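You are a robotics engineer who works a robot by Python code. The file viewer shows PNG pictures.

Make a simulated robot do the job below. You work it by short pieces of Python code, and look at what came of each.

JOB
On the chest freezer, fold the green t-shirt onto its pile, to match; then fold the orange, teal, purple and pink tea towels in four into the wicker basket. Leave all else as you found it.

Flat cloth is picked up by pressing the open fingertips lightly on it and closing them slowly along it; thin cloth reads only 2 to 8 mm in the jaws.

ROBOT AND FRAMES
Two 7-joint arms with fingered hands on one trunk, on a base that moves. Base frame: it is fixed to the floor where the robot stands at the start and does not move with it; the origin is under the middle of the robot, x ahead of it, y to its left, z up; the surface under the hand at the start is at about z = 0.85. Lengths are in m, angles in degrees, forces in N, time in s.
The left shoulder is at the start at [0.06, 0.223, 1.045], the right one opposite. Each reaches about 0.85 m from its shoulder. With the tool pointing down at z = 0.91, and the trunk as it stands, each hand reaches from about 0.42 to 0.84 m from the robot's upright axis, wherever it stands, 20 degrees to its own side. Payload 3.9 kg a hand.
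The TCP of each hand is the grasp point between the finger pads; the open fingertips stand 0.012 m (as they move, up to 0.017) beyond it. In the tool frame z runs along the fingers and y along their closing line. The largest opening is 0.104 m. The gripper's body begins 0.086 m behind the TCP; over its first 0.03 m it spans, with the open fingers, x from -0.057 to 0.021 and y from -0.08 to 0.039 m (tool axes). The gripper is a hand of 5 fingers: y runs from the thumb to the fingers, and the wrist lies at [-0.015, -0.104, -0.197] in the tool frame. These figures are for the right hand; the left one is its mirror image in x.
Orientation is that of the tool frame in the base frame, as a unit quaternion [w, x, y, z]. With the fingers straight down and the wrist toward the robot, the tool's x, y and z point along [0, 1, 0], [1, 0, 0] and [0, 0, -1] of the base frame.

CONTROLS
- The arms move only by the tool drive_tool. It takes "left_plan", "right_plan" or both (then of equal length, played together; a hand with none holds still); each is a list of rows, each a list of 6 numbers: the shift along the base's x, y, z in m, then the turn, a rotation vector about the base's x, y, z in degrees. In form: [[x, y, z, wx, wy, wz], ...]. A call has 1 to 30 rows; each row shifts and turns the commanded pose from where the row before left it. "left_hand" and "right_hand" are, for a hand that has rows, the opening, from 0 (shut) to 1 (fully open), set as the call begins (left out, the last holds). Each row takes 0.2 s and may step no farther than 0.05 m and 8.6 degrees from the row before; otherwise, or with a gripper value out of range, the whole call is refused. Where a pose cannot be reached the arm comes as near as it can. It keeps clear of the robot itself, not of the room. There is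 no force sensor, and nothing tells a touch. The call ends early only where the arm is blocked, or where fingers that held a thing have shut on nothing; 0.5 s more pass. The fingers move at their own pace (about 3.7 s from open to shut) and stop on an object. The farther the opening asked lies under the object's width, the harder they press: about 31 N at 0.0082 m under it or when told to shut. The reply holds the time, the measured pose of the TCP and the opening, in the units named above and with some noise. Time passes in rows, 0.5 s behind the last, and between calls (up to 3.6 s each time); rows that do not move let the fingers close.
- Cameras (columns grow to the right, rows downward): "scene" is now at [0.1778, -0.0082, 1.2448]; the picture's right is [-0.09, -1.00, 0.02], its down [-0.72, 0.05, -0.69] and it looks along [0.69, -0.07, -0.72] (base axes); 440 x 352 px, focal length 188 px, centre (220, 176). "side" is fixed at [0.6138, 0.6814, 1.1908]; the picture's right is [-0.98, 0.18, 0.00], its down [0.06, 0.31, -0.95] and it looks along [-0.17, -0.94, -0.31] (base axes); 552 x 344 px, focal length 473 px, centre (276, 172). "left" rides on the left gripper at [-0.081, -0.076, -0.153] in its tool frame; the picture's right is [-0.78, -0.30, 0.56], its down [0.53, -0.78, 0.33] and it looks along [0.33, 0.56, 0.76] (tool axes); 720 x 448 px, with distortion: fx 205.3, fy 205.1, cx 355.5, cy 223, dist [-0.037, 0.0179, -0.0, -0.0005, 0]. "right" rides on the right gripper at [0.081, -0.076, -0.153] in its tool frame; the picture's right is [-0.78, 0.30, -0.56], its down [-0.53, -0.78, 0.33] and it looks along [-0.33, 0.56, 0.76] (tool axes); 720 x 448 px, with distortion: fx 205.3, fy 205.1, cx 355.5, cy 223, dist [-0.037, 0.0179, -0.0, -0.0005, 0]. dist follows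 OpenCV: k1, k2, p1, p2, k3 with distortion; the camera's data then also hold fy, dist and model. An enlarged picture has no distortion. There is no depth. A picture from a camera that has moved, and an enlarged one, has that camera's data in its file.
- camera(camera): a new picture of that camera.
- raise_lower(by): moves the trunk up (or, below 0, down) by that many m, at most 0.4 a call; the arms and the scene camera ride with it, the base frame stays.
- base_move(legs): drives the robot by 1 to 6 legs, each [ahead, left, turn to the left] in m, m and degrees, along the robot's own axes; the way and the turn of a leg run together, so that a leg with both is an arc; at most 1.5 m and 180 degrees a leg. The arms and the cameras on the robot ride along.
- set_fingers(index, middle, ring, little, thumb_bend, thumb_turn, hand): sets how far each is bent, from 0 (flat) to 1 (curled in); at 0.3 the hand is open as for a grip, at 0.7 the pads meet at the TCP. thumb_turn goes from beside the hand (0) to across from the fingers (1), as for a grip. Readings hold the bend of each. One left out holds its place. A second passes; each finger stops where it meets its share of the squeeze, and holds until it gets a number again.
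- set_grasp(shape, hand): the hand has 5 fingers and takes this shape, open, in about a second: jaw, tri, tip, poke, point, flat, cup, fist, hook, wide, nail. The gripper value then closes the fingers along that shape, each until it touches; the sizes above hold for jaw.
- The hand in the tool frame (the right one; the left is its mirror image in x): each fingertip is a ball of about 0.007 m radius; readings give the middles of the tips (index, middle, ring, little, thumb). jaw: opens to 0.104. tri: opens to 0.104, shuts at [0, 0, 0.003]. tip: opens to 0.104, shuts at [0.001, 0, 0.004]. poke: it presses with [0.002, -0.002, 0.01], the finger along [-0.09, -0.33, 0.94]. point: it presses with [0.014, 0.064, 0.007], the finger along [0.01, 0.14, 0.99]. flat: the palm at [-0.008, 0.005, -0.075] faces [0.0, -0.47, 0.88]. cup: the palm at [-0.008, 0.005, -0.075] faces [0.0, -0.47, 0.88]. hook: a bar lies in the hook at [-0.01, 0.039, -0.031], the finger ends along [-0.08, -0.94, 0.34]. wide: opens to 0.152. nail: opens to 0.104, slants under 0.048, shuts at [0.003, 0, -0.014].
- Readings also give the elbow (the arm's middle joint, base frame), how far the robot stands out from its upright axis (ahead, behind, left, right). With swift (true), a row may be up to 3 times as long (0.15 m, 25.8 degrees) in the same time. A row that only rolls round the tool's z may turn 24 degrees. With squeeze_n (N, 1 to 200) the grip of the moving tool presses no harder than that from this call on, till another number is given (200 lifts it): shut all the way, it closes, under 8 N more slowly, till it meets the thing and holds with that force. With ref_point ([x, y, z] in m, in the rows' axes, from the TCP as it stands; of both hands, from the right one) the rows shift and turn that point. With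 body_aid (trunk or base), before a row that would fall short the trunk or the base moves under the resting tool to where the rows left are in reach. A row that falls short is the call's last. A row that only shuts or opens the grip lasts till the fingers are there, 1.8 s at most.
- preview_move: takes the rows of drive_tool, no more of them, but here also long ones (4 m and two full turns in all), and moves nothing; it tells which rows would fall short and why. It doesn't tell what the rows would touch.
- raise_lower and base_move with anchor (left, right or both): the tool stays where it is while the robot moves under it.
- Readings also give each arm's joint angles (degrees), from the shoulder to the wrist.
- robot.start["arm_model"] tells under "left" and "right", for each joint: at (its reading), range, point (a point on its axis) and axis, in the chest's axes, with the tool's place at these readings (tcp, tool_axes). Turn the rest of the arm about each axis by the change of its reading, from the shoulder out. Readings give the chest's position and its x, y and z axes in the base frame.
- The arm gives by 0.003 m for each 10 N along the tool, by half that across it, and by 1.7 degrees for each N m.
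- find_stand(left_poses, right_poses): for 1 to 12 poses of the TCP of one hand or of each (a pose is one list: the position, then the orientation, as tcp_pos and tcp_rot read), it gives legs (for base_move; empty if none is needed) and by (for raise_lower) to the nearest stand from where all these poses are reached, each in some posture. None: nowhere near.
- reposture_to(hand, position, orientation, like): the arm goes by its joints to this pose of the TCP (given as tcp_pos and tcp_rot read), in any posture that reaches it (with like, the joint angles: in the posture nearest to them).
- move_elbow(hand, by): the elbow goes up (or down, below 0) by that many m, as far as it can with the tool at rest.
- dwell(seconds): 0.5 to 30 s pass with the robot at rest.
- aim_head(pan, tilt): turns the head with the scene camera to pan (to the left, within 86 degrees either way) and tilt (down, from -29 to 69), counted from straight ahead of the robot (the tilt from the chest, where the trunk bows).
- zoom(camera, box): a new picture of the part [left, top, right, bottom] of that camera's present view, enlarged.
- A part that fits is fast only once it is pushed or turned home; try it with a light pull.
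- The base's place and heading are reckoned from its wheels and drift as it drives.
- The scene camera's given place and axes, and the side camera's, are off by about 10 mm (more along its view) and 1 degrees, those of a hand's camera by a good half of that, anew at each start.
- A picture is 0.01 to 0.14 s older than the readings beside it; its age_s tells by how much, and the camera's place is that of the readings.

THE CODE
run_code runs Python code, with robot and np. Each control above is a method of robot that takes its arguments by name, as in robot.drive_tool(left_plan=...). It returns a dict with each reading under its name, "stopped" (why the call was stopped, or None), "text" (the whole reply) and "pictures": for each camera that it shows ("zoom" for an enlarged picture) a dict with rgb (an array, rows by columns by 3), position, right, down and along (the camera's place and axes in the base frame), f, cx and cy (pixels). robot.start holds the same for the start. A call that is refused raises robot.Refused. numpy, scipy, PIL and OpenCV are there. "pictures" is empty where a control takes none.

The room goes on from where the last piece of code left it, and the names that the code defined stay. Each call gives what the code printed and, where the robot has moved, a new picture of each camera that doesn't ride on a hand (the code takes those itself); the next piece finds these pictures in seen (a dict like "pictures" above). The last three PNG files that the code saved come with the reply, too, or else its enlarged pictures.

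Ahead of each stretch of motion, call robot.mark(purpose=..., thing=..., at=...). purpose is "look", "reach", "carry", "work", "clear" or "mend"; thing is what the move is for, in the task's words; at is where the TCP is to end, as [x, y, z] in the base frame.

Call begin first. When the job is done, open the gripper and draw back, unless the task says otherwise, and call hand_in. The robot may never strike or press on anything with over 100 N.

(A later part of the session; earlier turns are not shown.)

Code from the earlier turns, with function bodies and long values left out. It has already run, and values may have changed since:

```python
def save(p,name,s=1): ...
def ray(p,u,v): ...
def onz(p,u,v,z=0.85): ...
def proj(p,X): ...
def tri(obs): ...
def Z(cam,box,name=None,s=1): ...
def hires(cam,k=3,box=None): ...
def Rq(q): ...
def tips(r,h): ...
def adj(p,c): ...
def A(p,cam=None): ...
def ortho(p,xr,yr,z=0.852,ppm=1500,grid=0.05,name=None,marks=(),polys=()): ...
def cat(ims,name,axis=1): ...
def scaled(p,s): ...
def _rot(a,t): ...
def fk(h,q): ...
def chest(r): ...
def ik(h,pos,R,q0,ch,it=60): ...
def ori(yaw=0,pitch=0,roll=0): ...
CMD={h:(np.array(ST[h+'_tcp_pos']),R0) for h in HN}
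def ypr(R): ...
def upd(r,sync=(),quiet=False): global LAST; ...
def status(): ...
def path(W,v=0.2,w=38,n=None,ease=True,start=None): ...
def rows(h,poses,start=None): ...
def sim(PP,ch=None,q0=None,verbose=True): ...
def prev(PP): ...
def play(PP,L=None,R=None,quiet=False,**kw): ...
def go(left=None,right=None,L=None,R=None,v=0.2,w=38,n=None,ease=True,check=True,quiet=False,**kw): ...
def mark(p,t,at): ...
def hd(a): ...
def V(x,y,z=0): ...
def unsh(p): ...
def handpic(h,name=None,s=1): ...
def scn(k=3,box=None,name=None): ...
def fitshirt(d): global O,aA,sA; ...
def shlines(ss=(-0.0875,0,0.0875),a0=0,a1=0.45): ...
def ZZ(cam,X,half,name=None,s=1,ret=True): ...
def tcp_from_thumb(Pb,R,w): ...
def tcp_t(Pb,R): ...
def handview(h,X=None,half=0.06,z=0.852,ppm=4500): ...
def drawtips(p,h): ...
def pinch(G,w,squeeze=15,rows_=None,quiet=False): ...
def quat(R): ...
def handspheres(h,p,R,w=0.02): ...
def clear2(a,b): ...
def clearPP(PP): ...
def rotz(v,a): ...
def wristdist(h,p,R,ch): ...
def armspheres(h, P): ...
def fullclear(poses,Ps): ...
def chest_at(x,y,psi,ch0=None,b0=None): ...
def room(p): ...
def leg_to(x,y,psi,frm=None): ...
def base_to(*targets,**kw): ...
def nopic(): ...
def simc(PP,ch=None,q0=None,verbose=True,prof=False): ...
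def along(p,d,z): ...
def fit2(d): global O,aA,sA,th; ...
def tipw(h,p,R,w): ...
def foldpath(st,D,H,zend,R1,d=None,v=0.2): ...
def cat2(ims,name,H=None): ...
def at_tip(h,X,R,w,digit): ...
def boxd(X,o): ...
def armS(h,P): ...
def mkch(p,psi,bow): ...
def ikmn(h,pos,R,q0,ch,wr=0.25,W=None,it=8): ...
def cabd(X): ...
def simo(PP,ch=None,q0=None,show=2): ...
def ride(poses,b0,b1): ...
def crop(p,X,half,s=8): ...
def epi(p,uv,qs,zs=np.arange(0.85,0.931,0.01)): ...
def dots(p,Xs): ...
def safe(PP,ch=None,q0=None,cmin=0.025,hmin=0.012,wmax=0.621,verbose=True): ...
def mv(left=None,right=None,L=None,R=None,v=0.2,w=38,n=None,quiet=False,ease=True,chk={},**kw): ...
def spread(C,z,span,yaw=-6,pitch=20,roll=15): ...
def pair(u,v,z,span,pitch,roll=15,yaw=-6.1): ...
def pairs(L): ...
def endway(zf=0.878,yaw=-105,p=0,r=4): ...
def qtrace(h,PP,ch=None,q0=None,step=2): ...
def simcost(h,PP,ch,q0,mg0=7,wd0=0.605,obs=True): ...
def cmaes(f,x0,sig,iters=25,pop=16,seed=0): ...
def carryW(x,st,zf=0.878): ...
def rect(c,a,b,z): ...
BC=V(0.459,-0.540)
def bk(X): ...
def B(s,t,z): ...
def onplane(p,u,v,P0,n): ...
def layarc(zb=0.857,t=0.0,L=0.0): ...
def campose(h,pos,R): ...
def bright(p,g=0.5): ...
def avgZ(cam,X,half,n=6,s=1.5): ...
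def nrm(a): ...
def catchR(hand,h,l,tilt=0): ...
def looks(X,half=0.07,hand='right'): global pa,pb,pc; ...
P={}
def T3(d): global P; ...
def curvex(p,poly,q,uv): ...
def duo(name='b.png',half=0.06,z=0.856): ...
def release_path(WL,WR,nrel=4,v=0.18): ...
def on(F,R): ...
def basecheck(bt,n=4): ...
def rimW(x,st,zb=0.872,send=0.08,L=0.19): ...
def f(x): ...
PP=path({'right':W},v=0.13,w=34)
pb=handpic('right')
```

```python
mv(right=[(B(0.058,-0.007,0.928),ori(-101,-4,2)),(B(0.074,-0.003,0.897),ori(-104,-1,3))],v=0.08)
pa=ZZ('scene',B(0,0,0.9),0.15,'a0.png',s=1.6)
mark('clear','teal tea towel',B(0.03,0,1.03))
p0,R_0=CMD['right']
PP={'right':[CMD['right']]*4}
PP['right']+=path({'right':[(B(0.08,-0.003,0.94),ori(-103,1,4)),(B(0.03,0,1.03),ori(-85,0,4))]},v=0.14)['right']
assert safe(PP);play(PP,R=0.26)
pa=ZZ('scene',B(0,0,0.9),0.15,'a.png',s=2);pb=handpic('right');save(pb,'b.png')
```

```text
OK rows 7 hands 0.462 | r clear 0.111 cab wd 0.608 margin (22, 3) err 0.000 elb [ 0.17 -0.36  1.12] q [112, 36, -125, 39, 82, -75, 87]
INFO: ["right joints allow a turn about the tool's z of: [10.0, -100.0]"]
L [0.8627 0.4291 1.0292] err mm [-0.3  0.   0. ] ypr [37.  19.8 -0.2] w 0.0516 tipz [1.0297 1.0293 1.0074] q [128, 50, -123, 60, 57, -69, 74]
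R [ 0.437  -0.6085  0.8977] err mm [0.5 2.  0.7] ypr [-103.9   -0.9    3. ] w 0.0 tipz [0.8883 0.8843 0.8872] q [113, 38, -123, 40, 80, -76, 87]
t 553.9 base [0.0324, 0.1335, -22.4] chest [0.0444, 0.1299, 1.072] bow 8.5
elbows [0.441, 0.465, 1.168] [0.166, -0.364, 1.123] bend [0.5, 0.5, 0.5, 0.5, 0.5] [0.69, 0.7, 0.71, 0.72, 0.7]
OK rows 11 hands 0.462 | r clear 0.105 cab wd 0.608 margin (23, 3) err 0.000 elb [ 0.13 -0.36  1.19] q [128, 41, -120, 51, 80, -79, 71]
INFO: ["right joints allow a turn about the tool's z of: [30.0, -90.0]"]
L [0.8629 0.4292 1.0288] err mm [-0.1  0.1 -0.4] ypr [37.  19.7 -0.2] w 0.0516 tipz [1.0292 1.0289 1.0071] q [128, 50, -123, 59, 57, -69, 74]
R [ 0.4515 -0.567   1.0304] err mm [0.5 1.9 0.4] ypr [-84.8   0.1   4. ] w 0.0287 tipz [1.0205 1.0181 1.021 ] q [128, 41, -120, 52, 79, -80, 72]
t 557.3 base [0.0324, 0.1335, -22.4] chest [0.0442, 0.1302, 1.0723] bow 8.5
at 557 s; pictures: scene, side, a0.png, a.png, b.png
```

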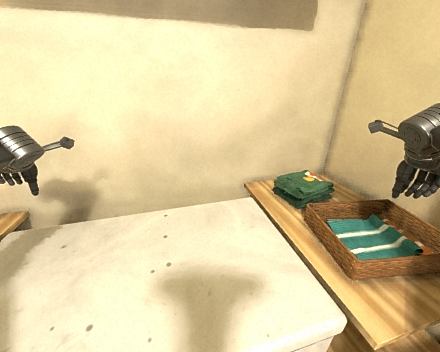

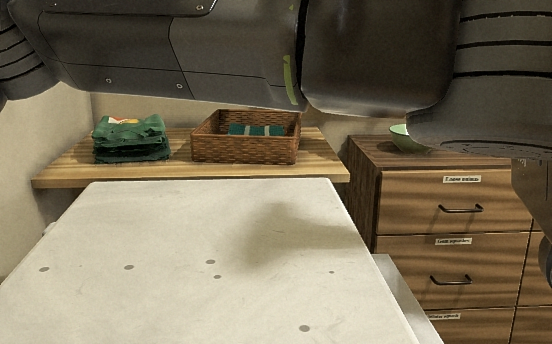

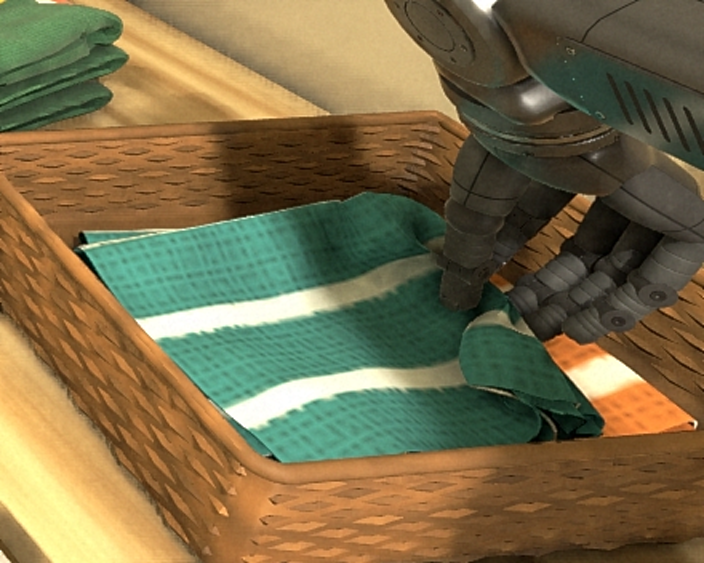

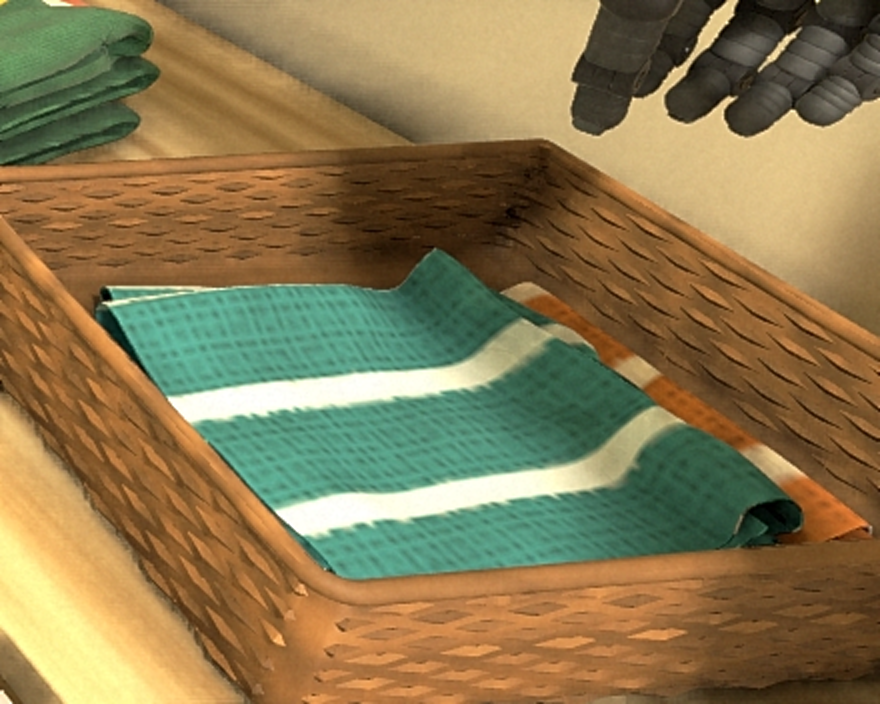

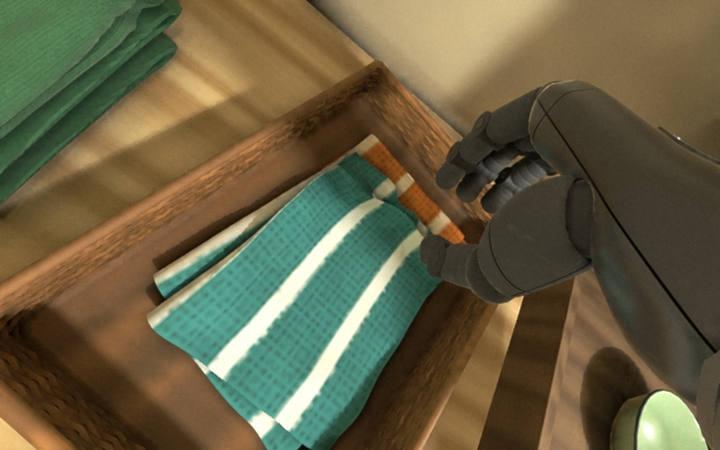

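```python
ph=A(hires('left',1)) if False else A(hires('right',2))
ortho(ph,(0.3,0.62),(-0.74,-0.36),0.876,2400,0.05,'o.png',polys=[rect(BC,0.105,0.08,0)])
T3(dict(peak=[(pa,436,249),(pb,338,166)],c1=[(pa,97,313),(pb,147,316)]));print({k:bk(P[k]) for k in P})
save(bright(avgZ('right',B(0.08,0.03,0.88),0.05,s=1.6),0.7),'b.png');save(avgZ('scene',B(0.08,-0.02,0.88),0.05,s=2.3),'a.png')
```

```text
peak [ 0.511 -0.614  0.9  ] [[1.1, 0.1], [-0.5, 0.0]]
c1 [ 0.556 -0.459  0.872] [[-1.7, -0.9], [1.4, -0.1]]
{'peak': array([0.058, 0.069, 0.9  ]), 'c1': array([-0.104,  0.072,  0.872])}
at 557 s; pictures: o.png, b.png, a.png
```

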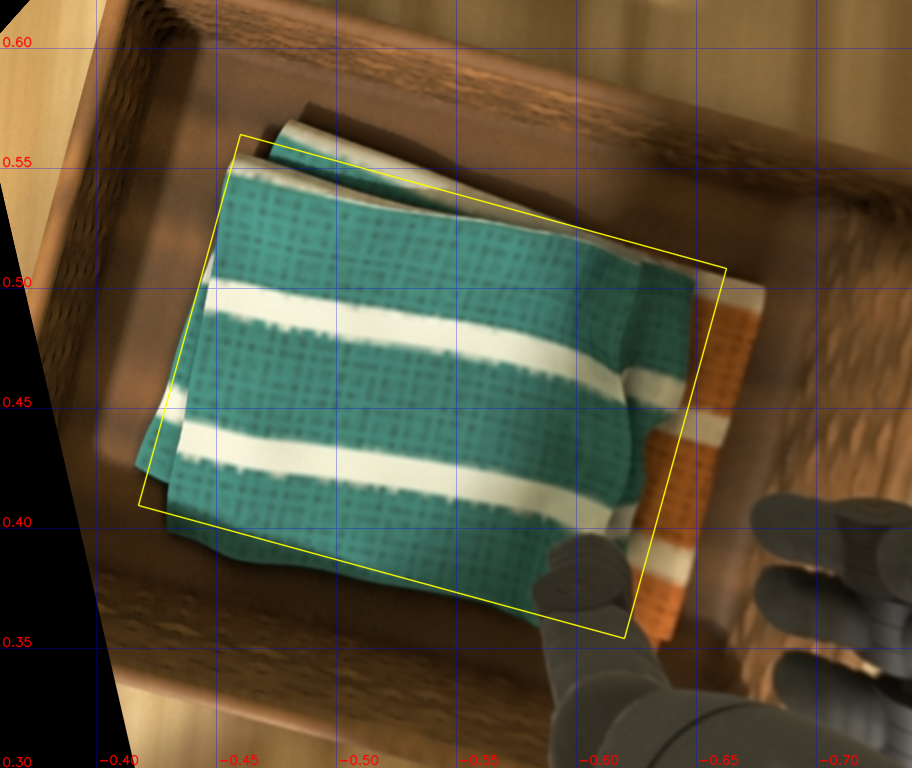

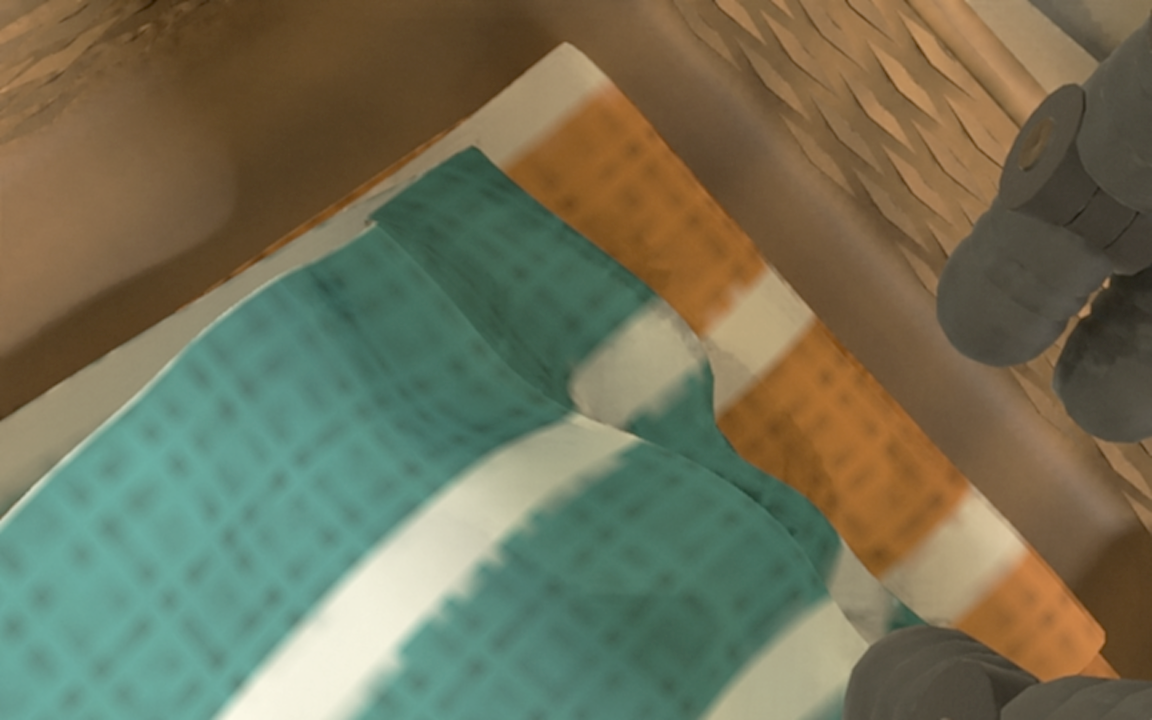

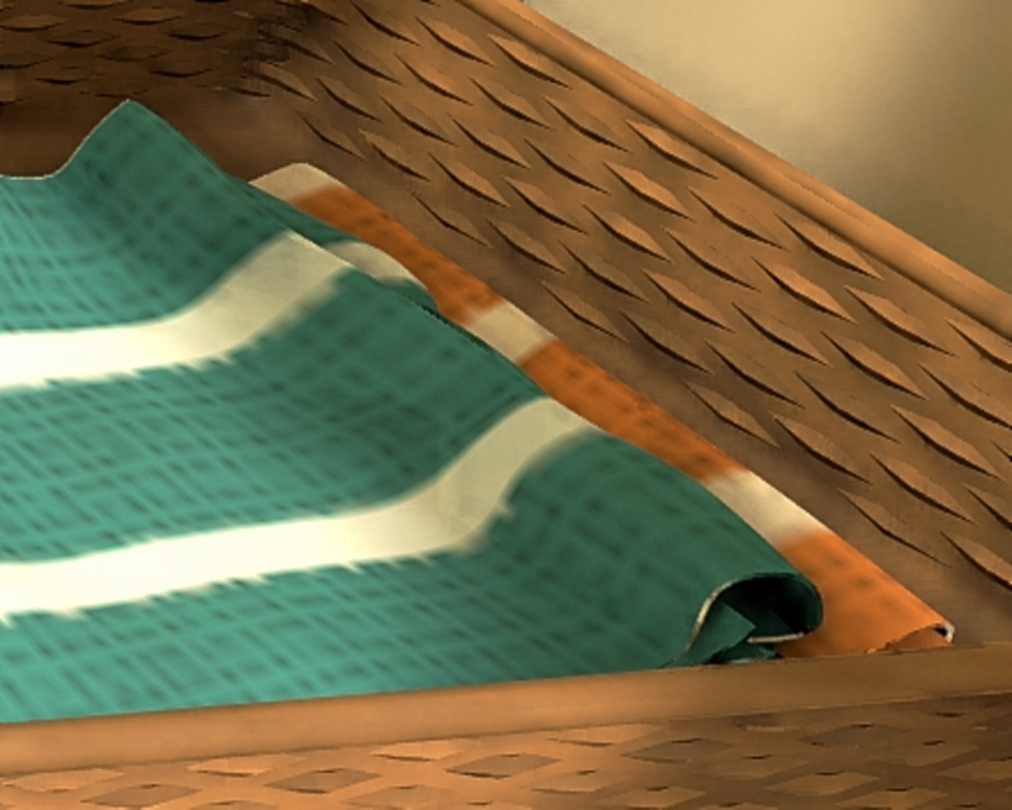

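```python
mark('work','teal tea towel',B(0.077,0,0.884))
W=[(B(0.05,0,0.975),ori(-40,2,2)),(B(0.06,0,0.925),ori(-16,1,0))]
c,r_=handspheres('right',B(0.077,0,0.884),ori(-16,1,0),w=0.07);S=np.array([bk(x) for x in c]);m=S[:,2]-r_<0.925;print((S[m,0]+r_[m]).max(),(np.abs(S[m,1])+r_[m]).max())
mv(right=W,R=0.67,v=0.12,w=36,quiet=True)
mv(right=[(B(0.066,0,0.905),None),(B(0.077,0,0.884),None)],v=0.05)
pa=ZZ('scene',B(0.03,0,0.9),0.12,'a.png',s=2);pb=handpic('right');save(pb,'b.png')
```

```text
0.132 0.062
NOT OK rows 11 hands 0.469 | r clear 0.005 cab wd 0.601 margin (27, 3) err 0.000 elb [ 0.09 -0.4   1.1 ] q [110, 53, -103, 43, 110, -56, -21]
Traceback (most recent call last):
  File "code252", line 4, in <module>
    mv(right=W,R=0.67,v=0.12,w=36,quiet=True)
    ~~^^^^^^^^^^^^^^^^^^^^^^^^^^^^^^^^^^^^^^^
  File "code154", line 19, in mv
    if not safe(PP,**chk): raise RuntimeError('unsafe')
                           ^^^^^^^^^^^^^^^^^^^^^^^^^^^^
RuntimeError: unsafe
at 557 s; pictures: none, as the robot has not moved
```

```python
Rp=ori(-16,0,-17)
W=[(B(0.045,0,0.98),ori(-45,0,-9)),(B(0.06,0,0.925),Rp),(B(0.067,0,0.903),Rp),(B(0.078,0,0.883),Rp)]
if safe(path({'right':W},v=0.1),cmin=0.04):
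    mv(right=W[:2],R=0.67,v=0.12,w=36,quiet=True)
    mv(right=W[2:],v=0.05)
    pa=ZZ('scene',B(0.03,0,0.9),0.12,'a.png',s=2);pb=handpic('right');save(pb,'b.png')
```

```text
NOT OK rows 13 hands 0.468 | r clear 0.038 cab wd 0.584 margin (27, 3) err 0.000 elb [ 0.08 -0.4   1.1 ] q [111, 54, -114, 55, 92, -45, -8]
at 557 s; pictures: none, as the robot has not moved
```

```python
Rp=ori(-21,-0.5,-21)
W=[(B(0.045,0,0.98),ori(-48,0,-11)),(B(0.06,0,0.925),Rp),(B(0.067,0,0.903),Rp),(B(0.078,0,0.883),Rp)]
if safe(path({'right':W},v=0.1),cmin=0.04):
    mv(right=W[:2],R=0.67,v=0.12,w=36,quiet=True)
    mv(right=W[2:],v=0.05)
    pa=ZZ('scene',B(0.03,0,0.9),0.12,'a.png',s=2);pb=handpic('right');save(pb,'b.png')
```

```text
OK rows 13 hands 0.468 | r clear 0.056 cab wd 0.585 margin (27, 3) err 0.000 elb [ 0.09 -0.4   1.11] q [114, 53, -118, 58, 83, -46, 4]
OK rows 11 hands 0.468 | r clear 0.069 cab wd 0.585 margin (27, 3) err 0.000 elb [ 0.09 -0.4   1.13] q [119, 53, -118, 61, 82, -51, 6]
INFO: ["right joints allow a turn about the tool's z of: [100.0, -40.0]"]
OK rows 6 hands 0.482 | r clear 0.056 cab wd 0.570 margin (27, 3) err 0.000 elb [ 0.09 -0.4   1.11] q [114, 53, -119, 58, 83, -45, 5]
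INFO: ["right joints allow a turn about the tool's z of: [100.0, -40.0]"]
L [0.8627 0.4289 1.0293] err mm [-0.3 -0.2  0.1] ypr [37.  19.8 -0.2] w 0.0516 tipz [1.0298 1.0294 1.0075] q [128, 50, -123, 59, 57, -69, 74]
R [ 0.438  -0.6135  0.8829] err mm [-0.3  1.7 -0.1] ypr [-20.9  -0.6 -21. ] w 0.0679 tipz [0.8692 0.8755 0.8741] q [114, 53, -118, 59, 82, -46, 5]
t 561.7 base [0.0324, 0.1335, -22.4] chest [0.0441, 0.1298, 1.0719] bow 8.5
elbows [0.441, 0.464, 1.168] [0.085, -0.402, 1.114] bend [0.5, 0.5, 0.5, 0.5, 0.5] [0.43, 0.43, 0.43, 0.45, 0.44]
at 562 s; pictures: scene, side, a.png, b.png
```

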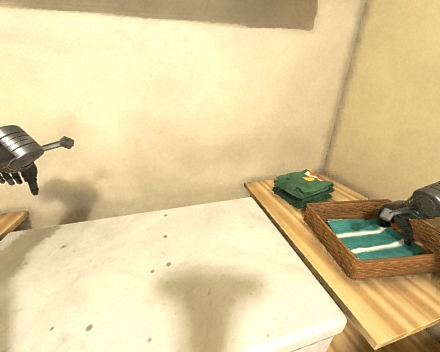

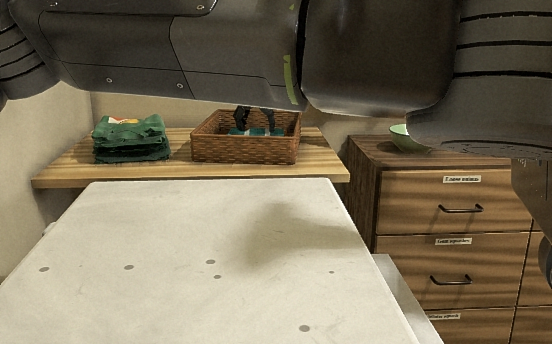

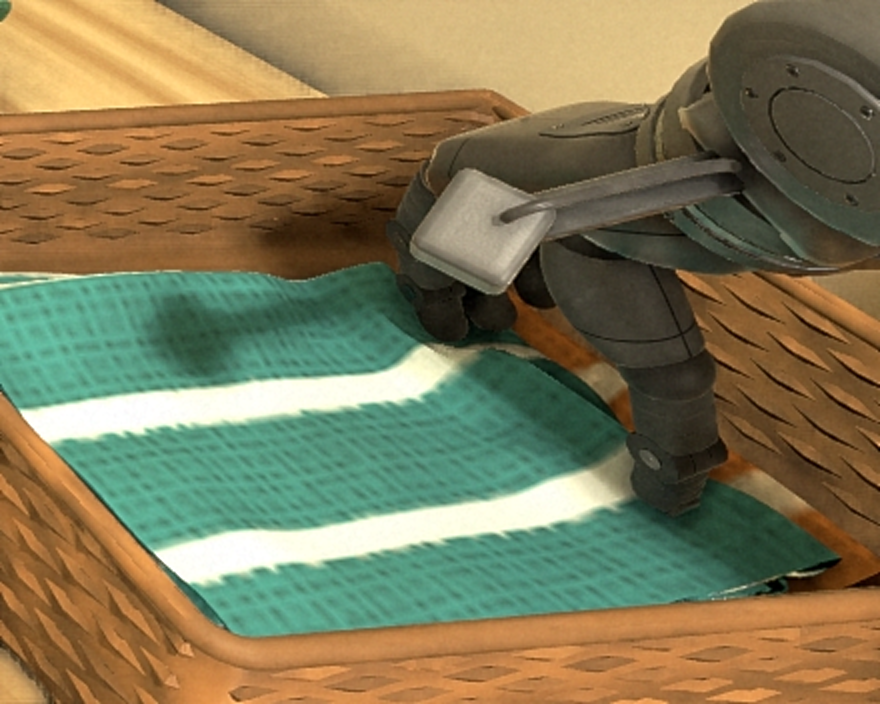

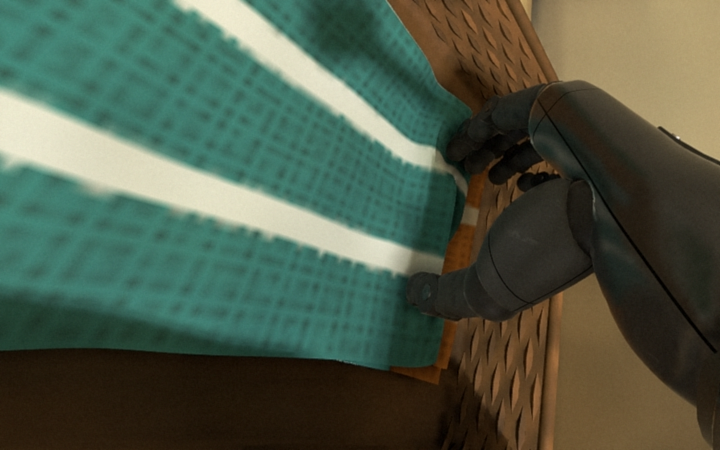

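```python
mark('clear','teal tea towel',(0.40,-0.42,1.04))
mv(right=[(B(0.083,0,0.895),None),(B(0.06,0,0.96),ori(-19,3,-18)),(V(0.40,-0.42,1.04),ori(-5,14,0))],R=0.38,v=0.16)
pa=avgZ('scene',B(0.02,0,0.885),0.11,s=2.3);save(pa,'a.png');pb=A(hires('right',2));ortho(pb,(0.3,0.62),(-0.74,-0.36),0.876,2400,0.05,'o.png',polys=[rect(BC,0.105,0.08,0)]);save(bright(avgZ('right',B(0.07,-0.075,0.875),0.04)),'b.png')
```

```text
OK rows 10 hands 0.482 | r clear 0.051 cab wd 0.573 margin (29, 3) err 0.000 elb [-0.04 -0.41  1.12] q [133, 74, -107, 99, 95, -55, 8]
INFO: ["right joints allow a turn about the tool's z of: [180.0, -110.0]"]
L [0.8629 0.4288 1.0289] err mm [-0.1 -0.3 -0.3] ypr [37.  19.7 -0.2] w 0.0516 tipz [1.0293 1.029  1.0072] q [128, 49, -123, 59, 58, -69, 74]
R [ 0.4    -0.4186  1.0403] err mm [0.  1.4 0.3] ypr [-4.9 13.9 -0.1] w 0.0389 tipz [1.0366 1.0354 1.0231] q [134, 74, -107, 99, 95, -55, 8]
t 564.1 base [0.0324, 0.1335, -22.4] chest [0.0442, 0.1298, 1.0701] bow 8.6
elbows [0.442, 0.464, 1.166] [-0.042, -0.412, 1.123] bend [0.5, 0.5, 0.5, 0.5, 0.5] [0.55, 0.55, 0.54, 0.55, 0.55]
at 564 s; pictures: scene, side, a.png, o.png, b.png
```

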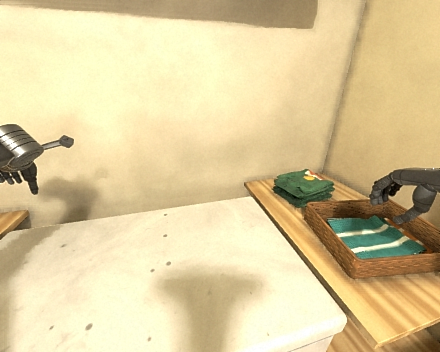

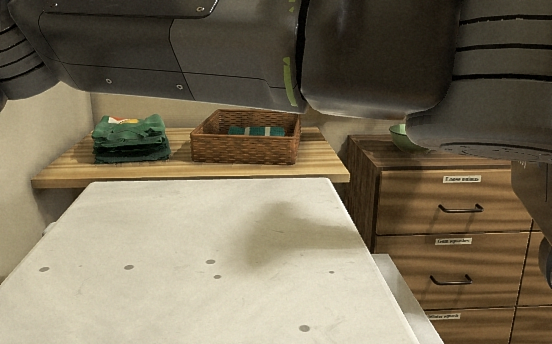

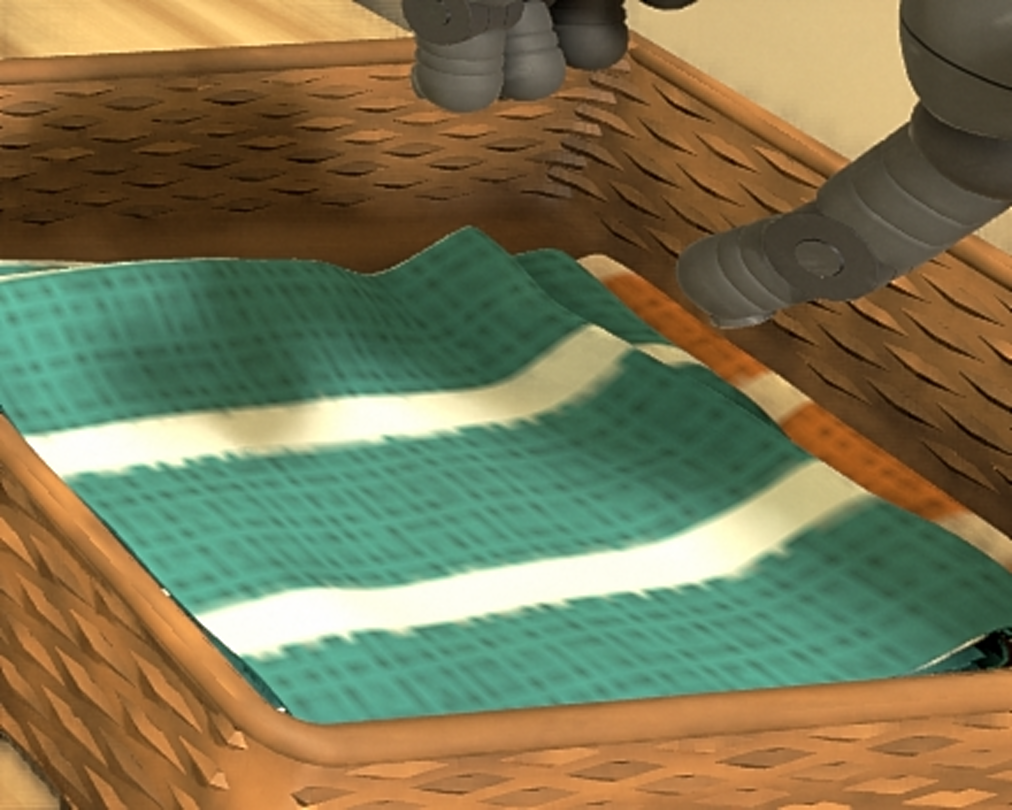

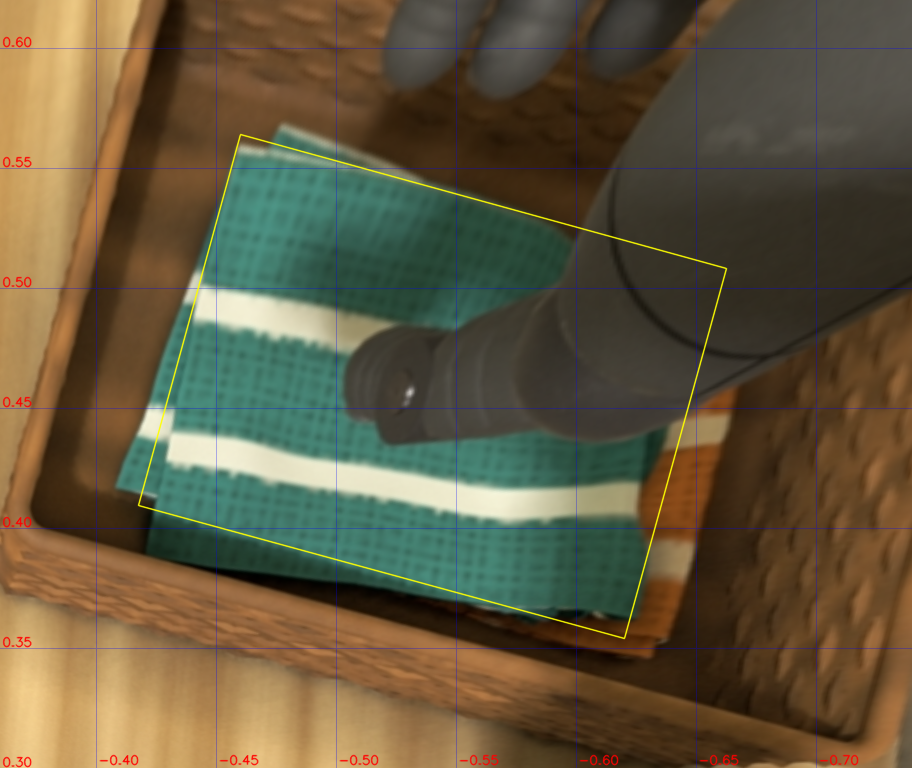

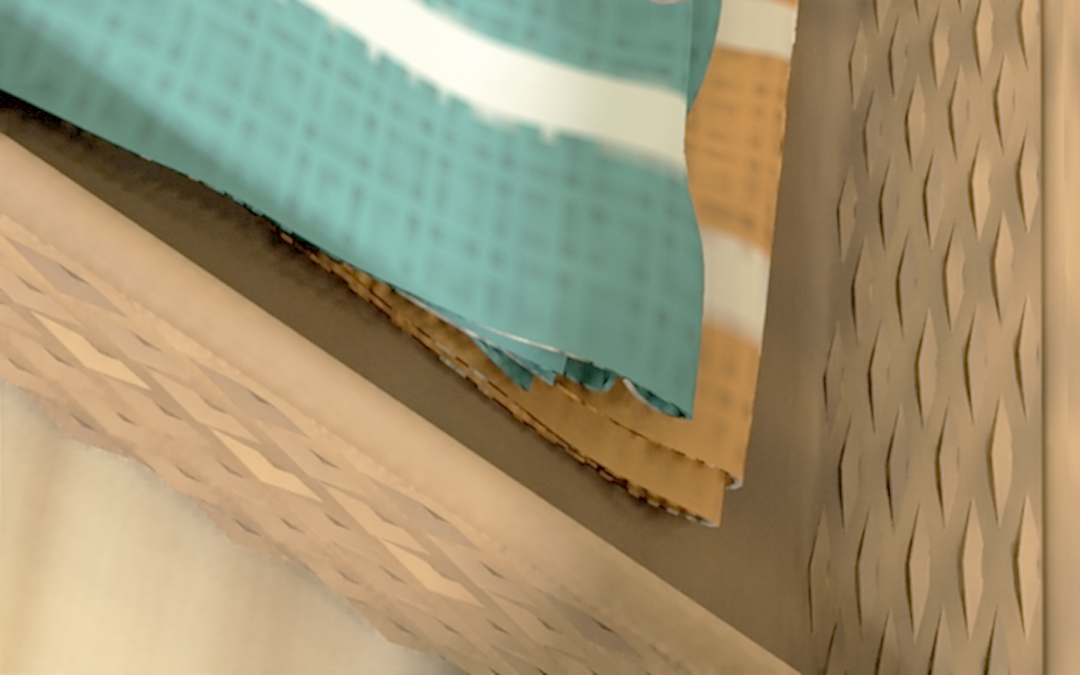

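```python
bt=(0.054,0.243,2.3);st=basecheck(bt)
mark('reach','purple tea towel',st['left'][0])
base_to(bt)
PC=V(0.68,0.94,0.885)
pa=avgZ('scene',PC,0.1,s=2.5);pb=avgZ('left',PC,0.11,s=1.7);save(pa,'a.png');save(pb,'b.png');ortho(pb,(0.56,0.82),(0.80,1.06),0.89,3600,0.02,'o.png');
```

```text
OK rows 1 hands 0.501 | l clear 0.17 hand-wall wd 0.570 margin (24, 3) err 0.000 elb [0.41 0.53 1.17] q [128, 49, -123, 58, 58, -69, 74] | r clear 0.115 cab wd 0.442 margin (35, 1) err 0.000 elb [ 0.02 -0.39  1.12] q [134, 74, -107, 98, 95, -55, 8]
OK rows 1 hands 0.501 | l clear 0.182 rack wd 0.570 margin (24, 3) err 0.000 elb [0.37 0.6  1.17] q [128, 49, -123, 58, 58, -69, 74] | r clear 0.151 cab wd 0.442 margin (35, 1) err 0.000 elb [ 0.09 -0.36  1.12] q [134, 74, -107, 98, 95, -55, 8]
OK rows 1 hands 0.501 | l clear 0.126 rack wd 0.570 margin (24, 3) err 0.000 elb [0.33 0.66 1.17] q [128, 49, -123, 58, 58, -69, 74] | r clear 0.193 cab wd 0.442 margin (35, 1) err 0.000 elb [ 0.15 -0.33  1.12] q [134, 74, -107, 98, 95, -55, 8]
OK rows 1 hands 0.501 | l clear 0.075 rack wd 0.570 margin (24, 3) err 0.000 elb [0.29 0.71 1.17] q [128, 49, -123, 58, 58, -69, 74] | r clear 0.195 basket wd 0.442 margin (35, 1) err 0.000 elb [ 0.22 -0.28  1.12] q [134, 74, -107, 98, 95, -55, 8]
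[0.6851 0.8586 1.0292] [ 0.6193 -0.1063  1.04  ]
L [0.689  0.8571 1.0285] err mm [0. 0. 0.] ypr [61.4 19.7 -0.2] w 0.0516 tipz [1.0289 1.0286 1.0068] q [128, 49, -123, 59, 58, -69, 74]
R [ 0.6178 -0.1058  1.0403] err mm [0. 0. 0.] ypr [19.5 13.8 -0.1] w 0.0389 tipz [1.0366 1.0354 1.0231] q [134, 74, -107, 99, 95, -55, 8]
t 566.2 base [0.0515, 0.2486, 2.0] chest [0.0671, 0.2466, 1.0701] bow 8.6
at 566 s; pictures: scene, side, a.png, b.png, o.png
```

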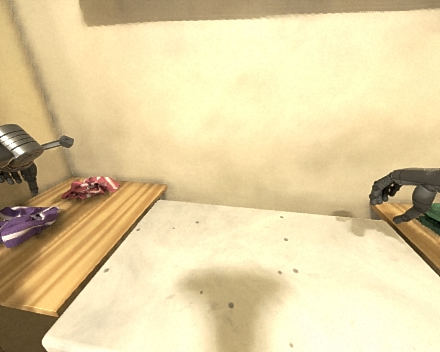

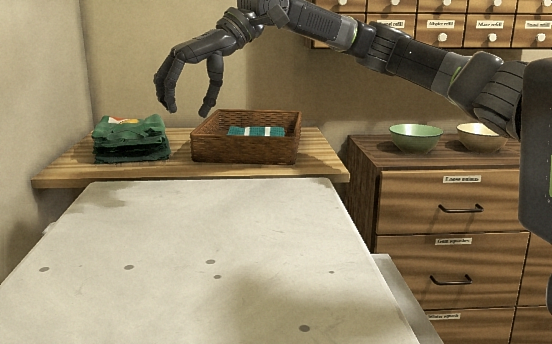

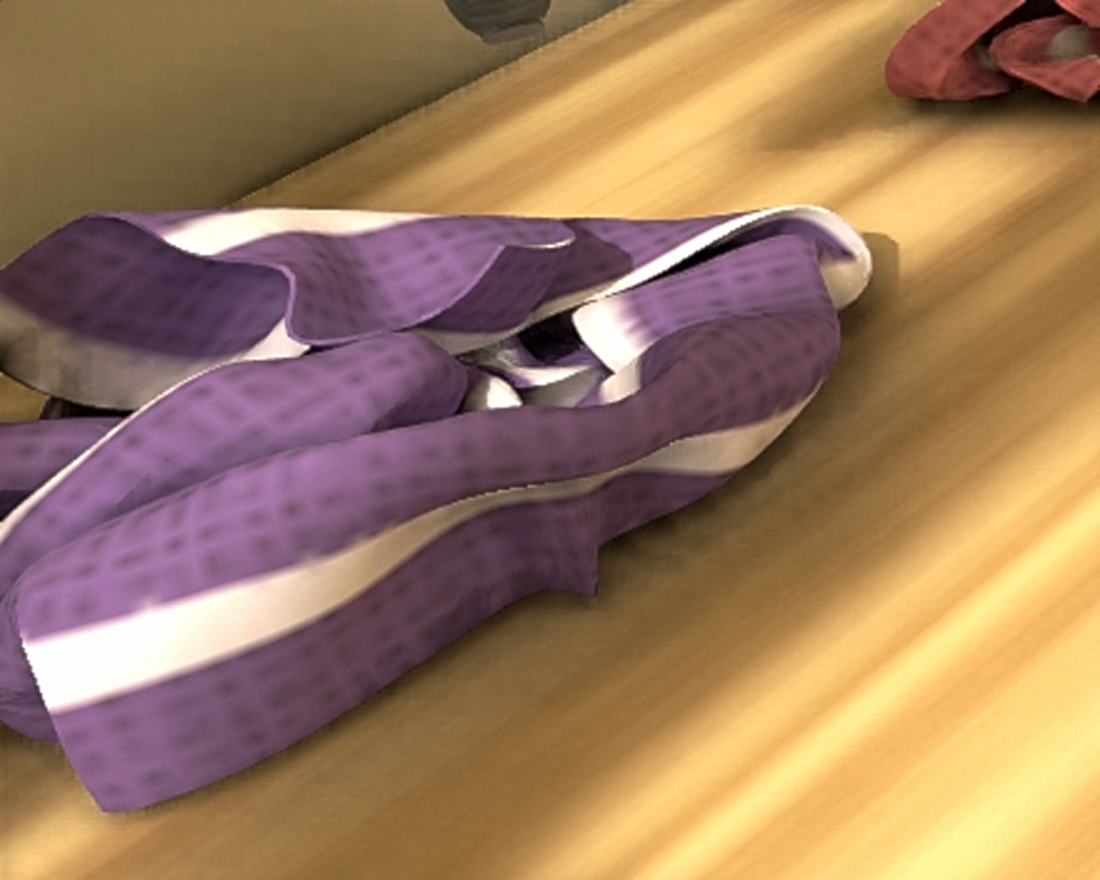

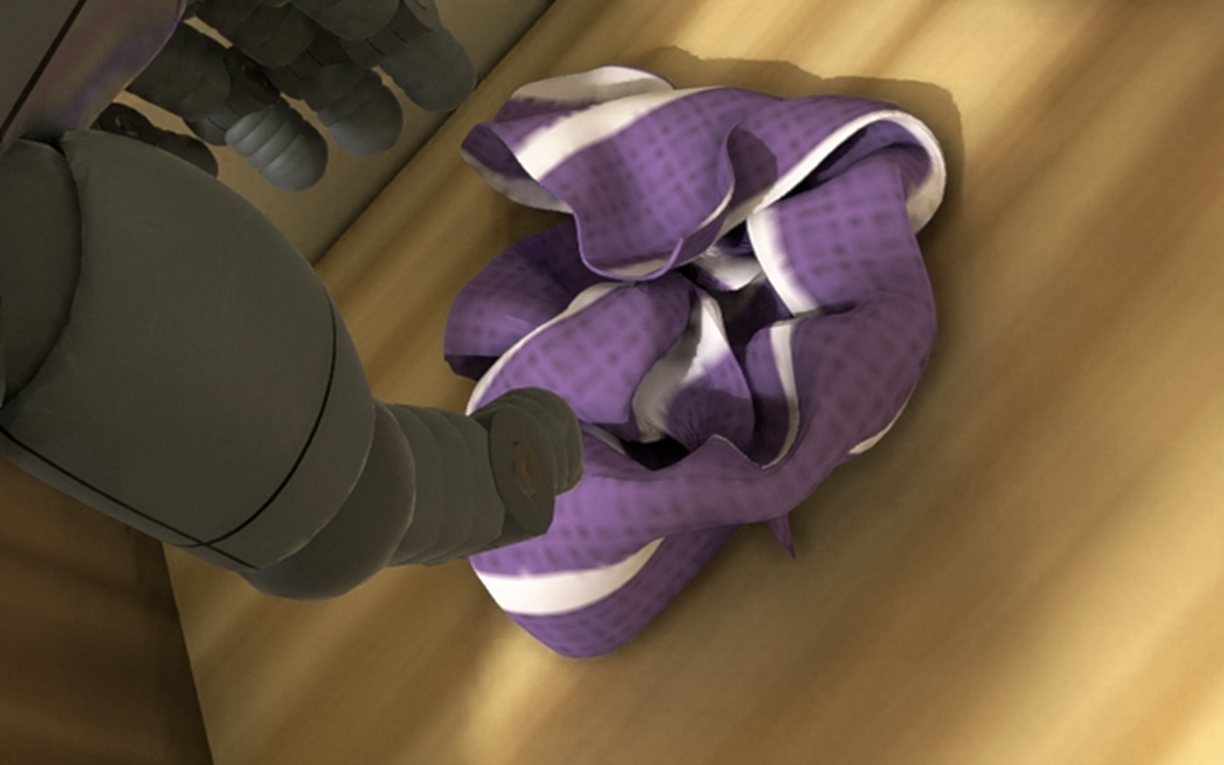

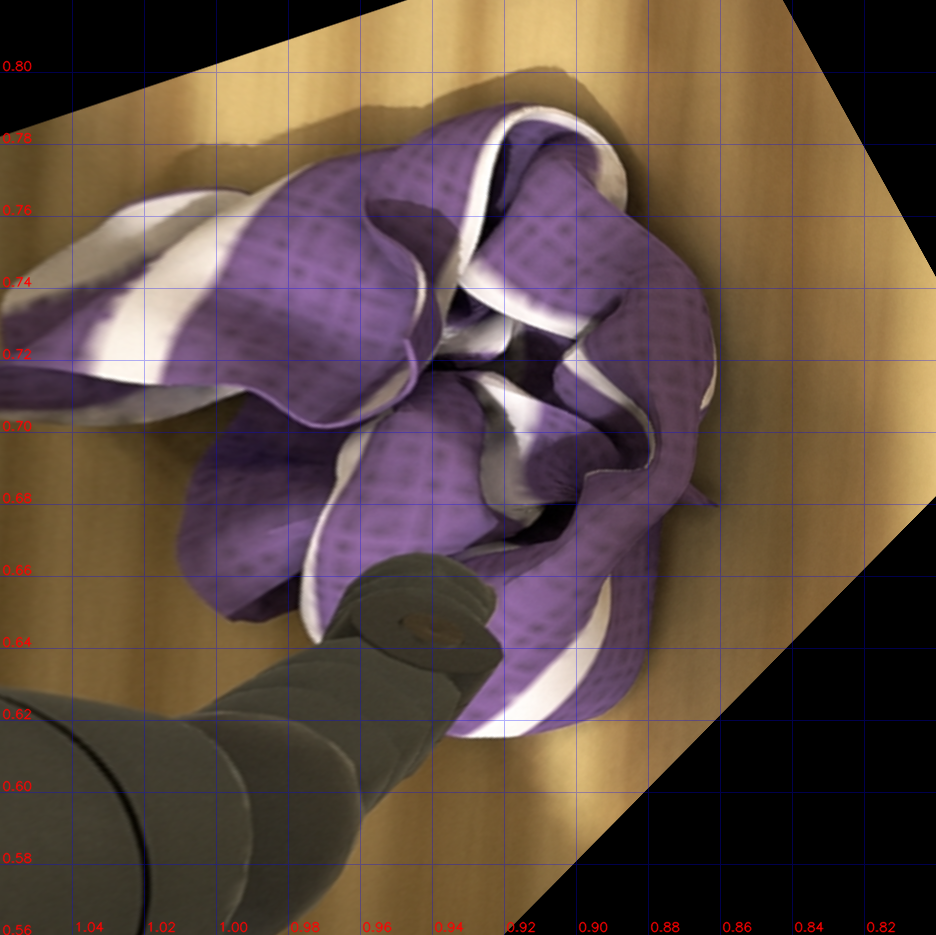

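```python
T3(dict(tip=[(pa,502,245),(pb,683,240)],tip2=[(pa,572,232),(pb,735,125)],kink=[(pa,288,268),(pb,572,208)],low=[(pa,597,596),(pb,794,557)],near=[(pa,107,812),(pb,560,657)],front=[(pa,610,403),(pb,718,437)]))
pa2=avgZ('scene',P['tip'],0.03,s=3);pb2=avgZ('left',P['tip'],0.045,s=1.7);save(bright(pa2,0.7),'a.png');save(bright(pb2,0.7),'b.png')
```

```text
tip [0.724 0.926 0.911] [[-5.1, -0.8], [3.4, 0.6]]
tip2 [0.767 0.965 0.882] [[-6.6, -0.8], [4.1, 0.5]]
kink [0.712 0.969 0.911] [[-6.0, -1.5], [3.4, 0.9]]
low [0.677 0.884 0.848] [[-6.4, 0.1], [4.2, 0.7]]
near [0.608 0.923 0.849] [[5.1, 0.4], [-2.6, -0.7]]
front [0.693 0.886 0.892] [[-44.6, -4.2], [31.6, 6.5]]
at 566 s; pictures: a.png, b.png
```

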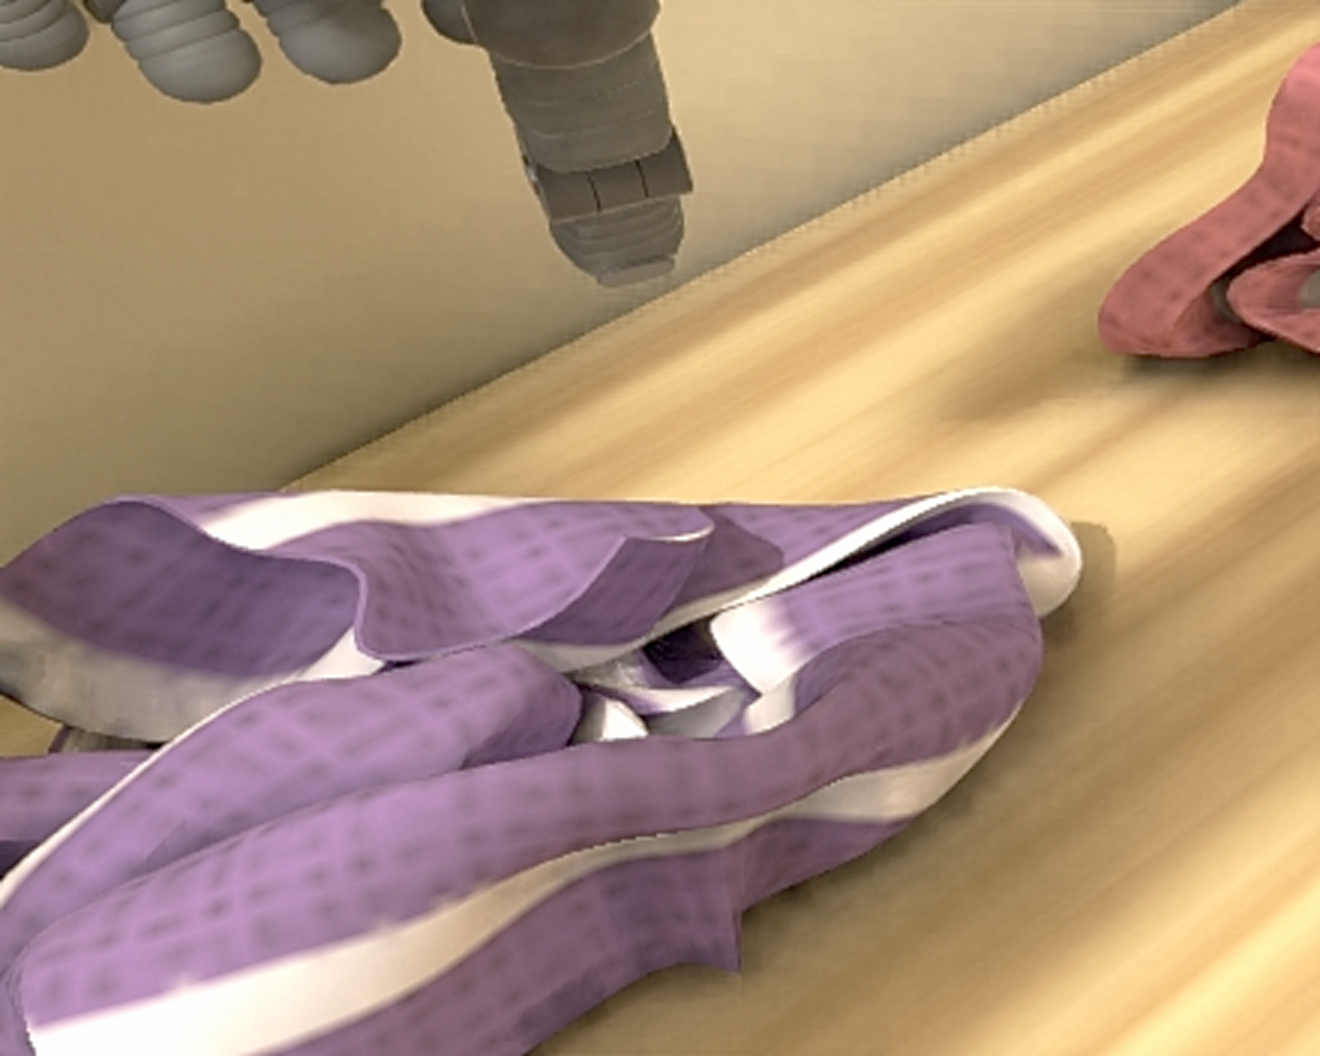

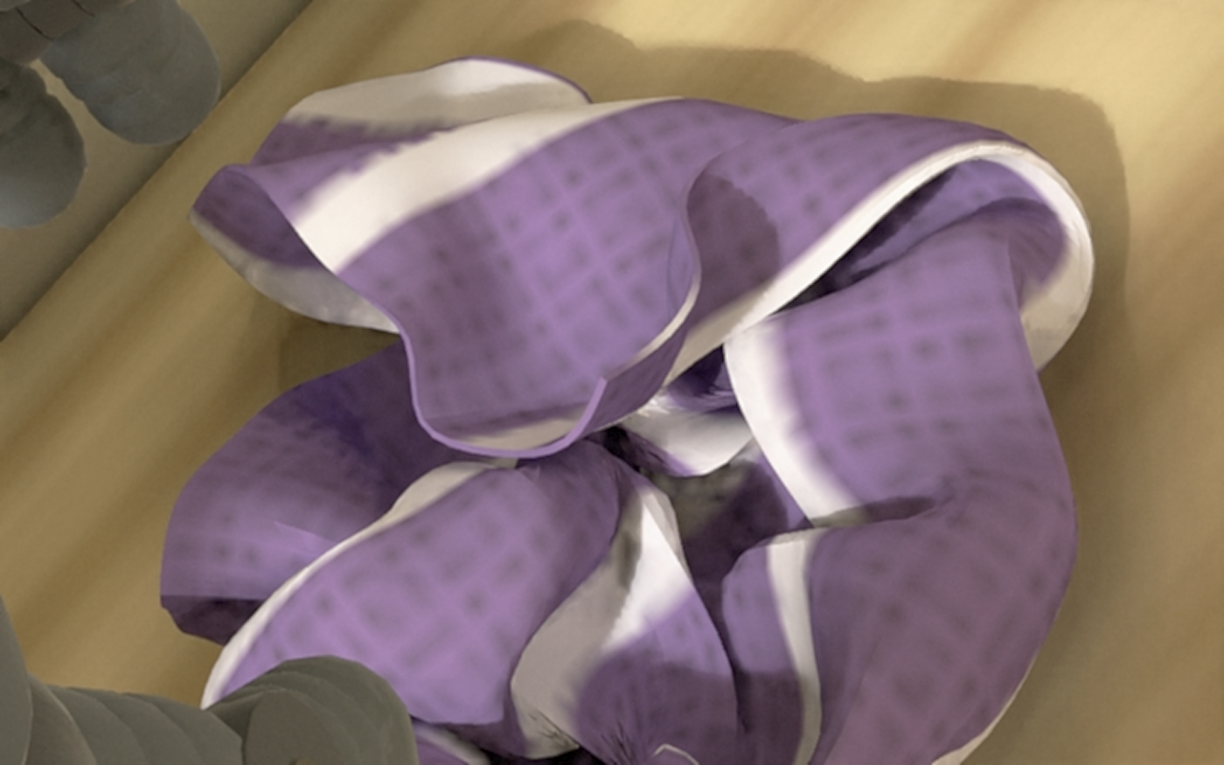

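```python
Kp,e=tri([(pa2,625,537),(pb2,602,378)]);print('K',Kp.round(3),e)
longs=[(625,537),(660,539),(690,538),(706,533),(713,523),(706,510),(690,504)];hems=[(625,537),(590,583),(560,613),(520,638),(470,652),(400,662),(370,655),(358,635),(363,600),(355,570),(320,560),(260,551),(205,530)]
for uv in [(606,382),(640,355),(670,330),(695,285),(688,230),(690,190)]:
    X,e=curvex(pa2,longs,pb2,uv);print('long',uv,X.round(3),round(e,1))
for uv in [(598,400),(585,425),(560,448),(500,455),(445,440),(415,400),(405,335),(340,275)]:
    X,e=curvex(pa2,hems,pb2,uv);print('hem',uv,X.round(3),round(e,1))
T3(dict(w=[(pa2,712,622),(pb2,724,340)],rim=[(pa2,990,489),(pb2,985,143)]))
```

```text
K [0.724 0.927 0.911] [[-9.5, -1.5], [9.4, 1.7]]
long (606, 382) [0.723 0.926 0.912] 14.2
long (640, 355) [0.73  0.93  0.906] 0.3
long (670, 330) [0.737 0.933 0.901] 0.5
long (695, 285) [0.746 0.941 0.894] 0.0
long (688, 230) [0.753 0.946 0.897] 0.4
long (690, 190) [0.763 0.967 0.88 ] 0.3
hem (598, 400) [0.722 0.938 0.898] 0.4
hem (585, 425) [0.718 0.938 0.897] 0.2
hem (560, 448) [0.712 0.941 0.895] 0.2
hem (500, 455) [0.706 0.95  0.895] 0.7
hem (445, 440) [0.702 0.959 0.897] 0.6
hem (415, 400) [0.704 0.958 0.91 ] 0.1
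hem (405, 335) [0.711 0.968 0.91 ] 0.4
hem (340, 275) [0.712 0.987 0.913] 0.5
w [0.745 0.946 0.874] [[-6.7, -0.6], [6.3, 0.8]]
rim [0.795 0.931 0.872] [[-1.5, 0.0], [1.6, -0.0]]
at 566 s; pictures: none, as the robot has not moved
```

```python
tg=V(0.7285,0.9405,0.894)
for y,p_,r in [(70,30,0),(75,33,0),(75,33,6),(80,35,8),(80,35,-8),(85,35,-12),(75,30,-10)]:
    Rc=ori(y,p_,r);W=[(tg-Rc.apply([0,0,0.055]),Rc),(tg,Rc)];print(y,p_,r,end=' ');safe(path({'left':W},v=0.1))
```

```text
70 30 0 NOT OK rows 10 hands 0.481 | l clear 0.076 rack wd 0.630 margin (2, 4) err 0.000 elb [0.38 0.64 1.05] q [98, 33, -123, 16, 55, -49, 82]
75 33 0 NOT OK rows 10 hands 0.469 | l clear 0.049 top wd 0.637 margin (1, 4) err 0.161 elb [0.4  0.6  1.02] q [92, 24, -124, 15, 58, -48, 79]
75 33 6 NOT OK rows 10 hands 0.466 | l clear 0.055 top wd 0.652 margin (1, 4) err 0.170 elb [0.39 0.61 1.02] q [93, 25, -127, 15, 58, -55, 81]
80 35 8 NOT OK rows 10 hands 0.456 | l clear -0.006 top wd 0.671 margin (1, 4) err 0.302 elb [0.41 0.55 0.99] q [87, 16, -124, 15, 60, -57, 73]
80 35 -8 NOT OK rows 10 hands 0.481 | l clear 0.075 rack wd 0.628 margin (5, 4) err 0.000 elb [0.38 0.64 1.05] q [97, 33, -125, 19, 47, -53, 99]
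85 35 -12 NOT OK rows 10 hands 0.478 | l clear 0.074 rack wd 0.630 margin (1, 4) err 0.001 elb [0.38 0.63 1.04] q [95, 31, -124, 15, 48, -53, 102]
75 30 -10 OK rows 10 hands 0.491 | l clear 0.067 rack wd 0.618 margin (17, 4) err 0.000 elb [0.35 0.68 1.07] q [102, 40, -125, 31, 48, -49, 98]
at 566 s; pictures: none, as the robot has not moved
```

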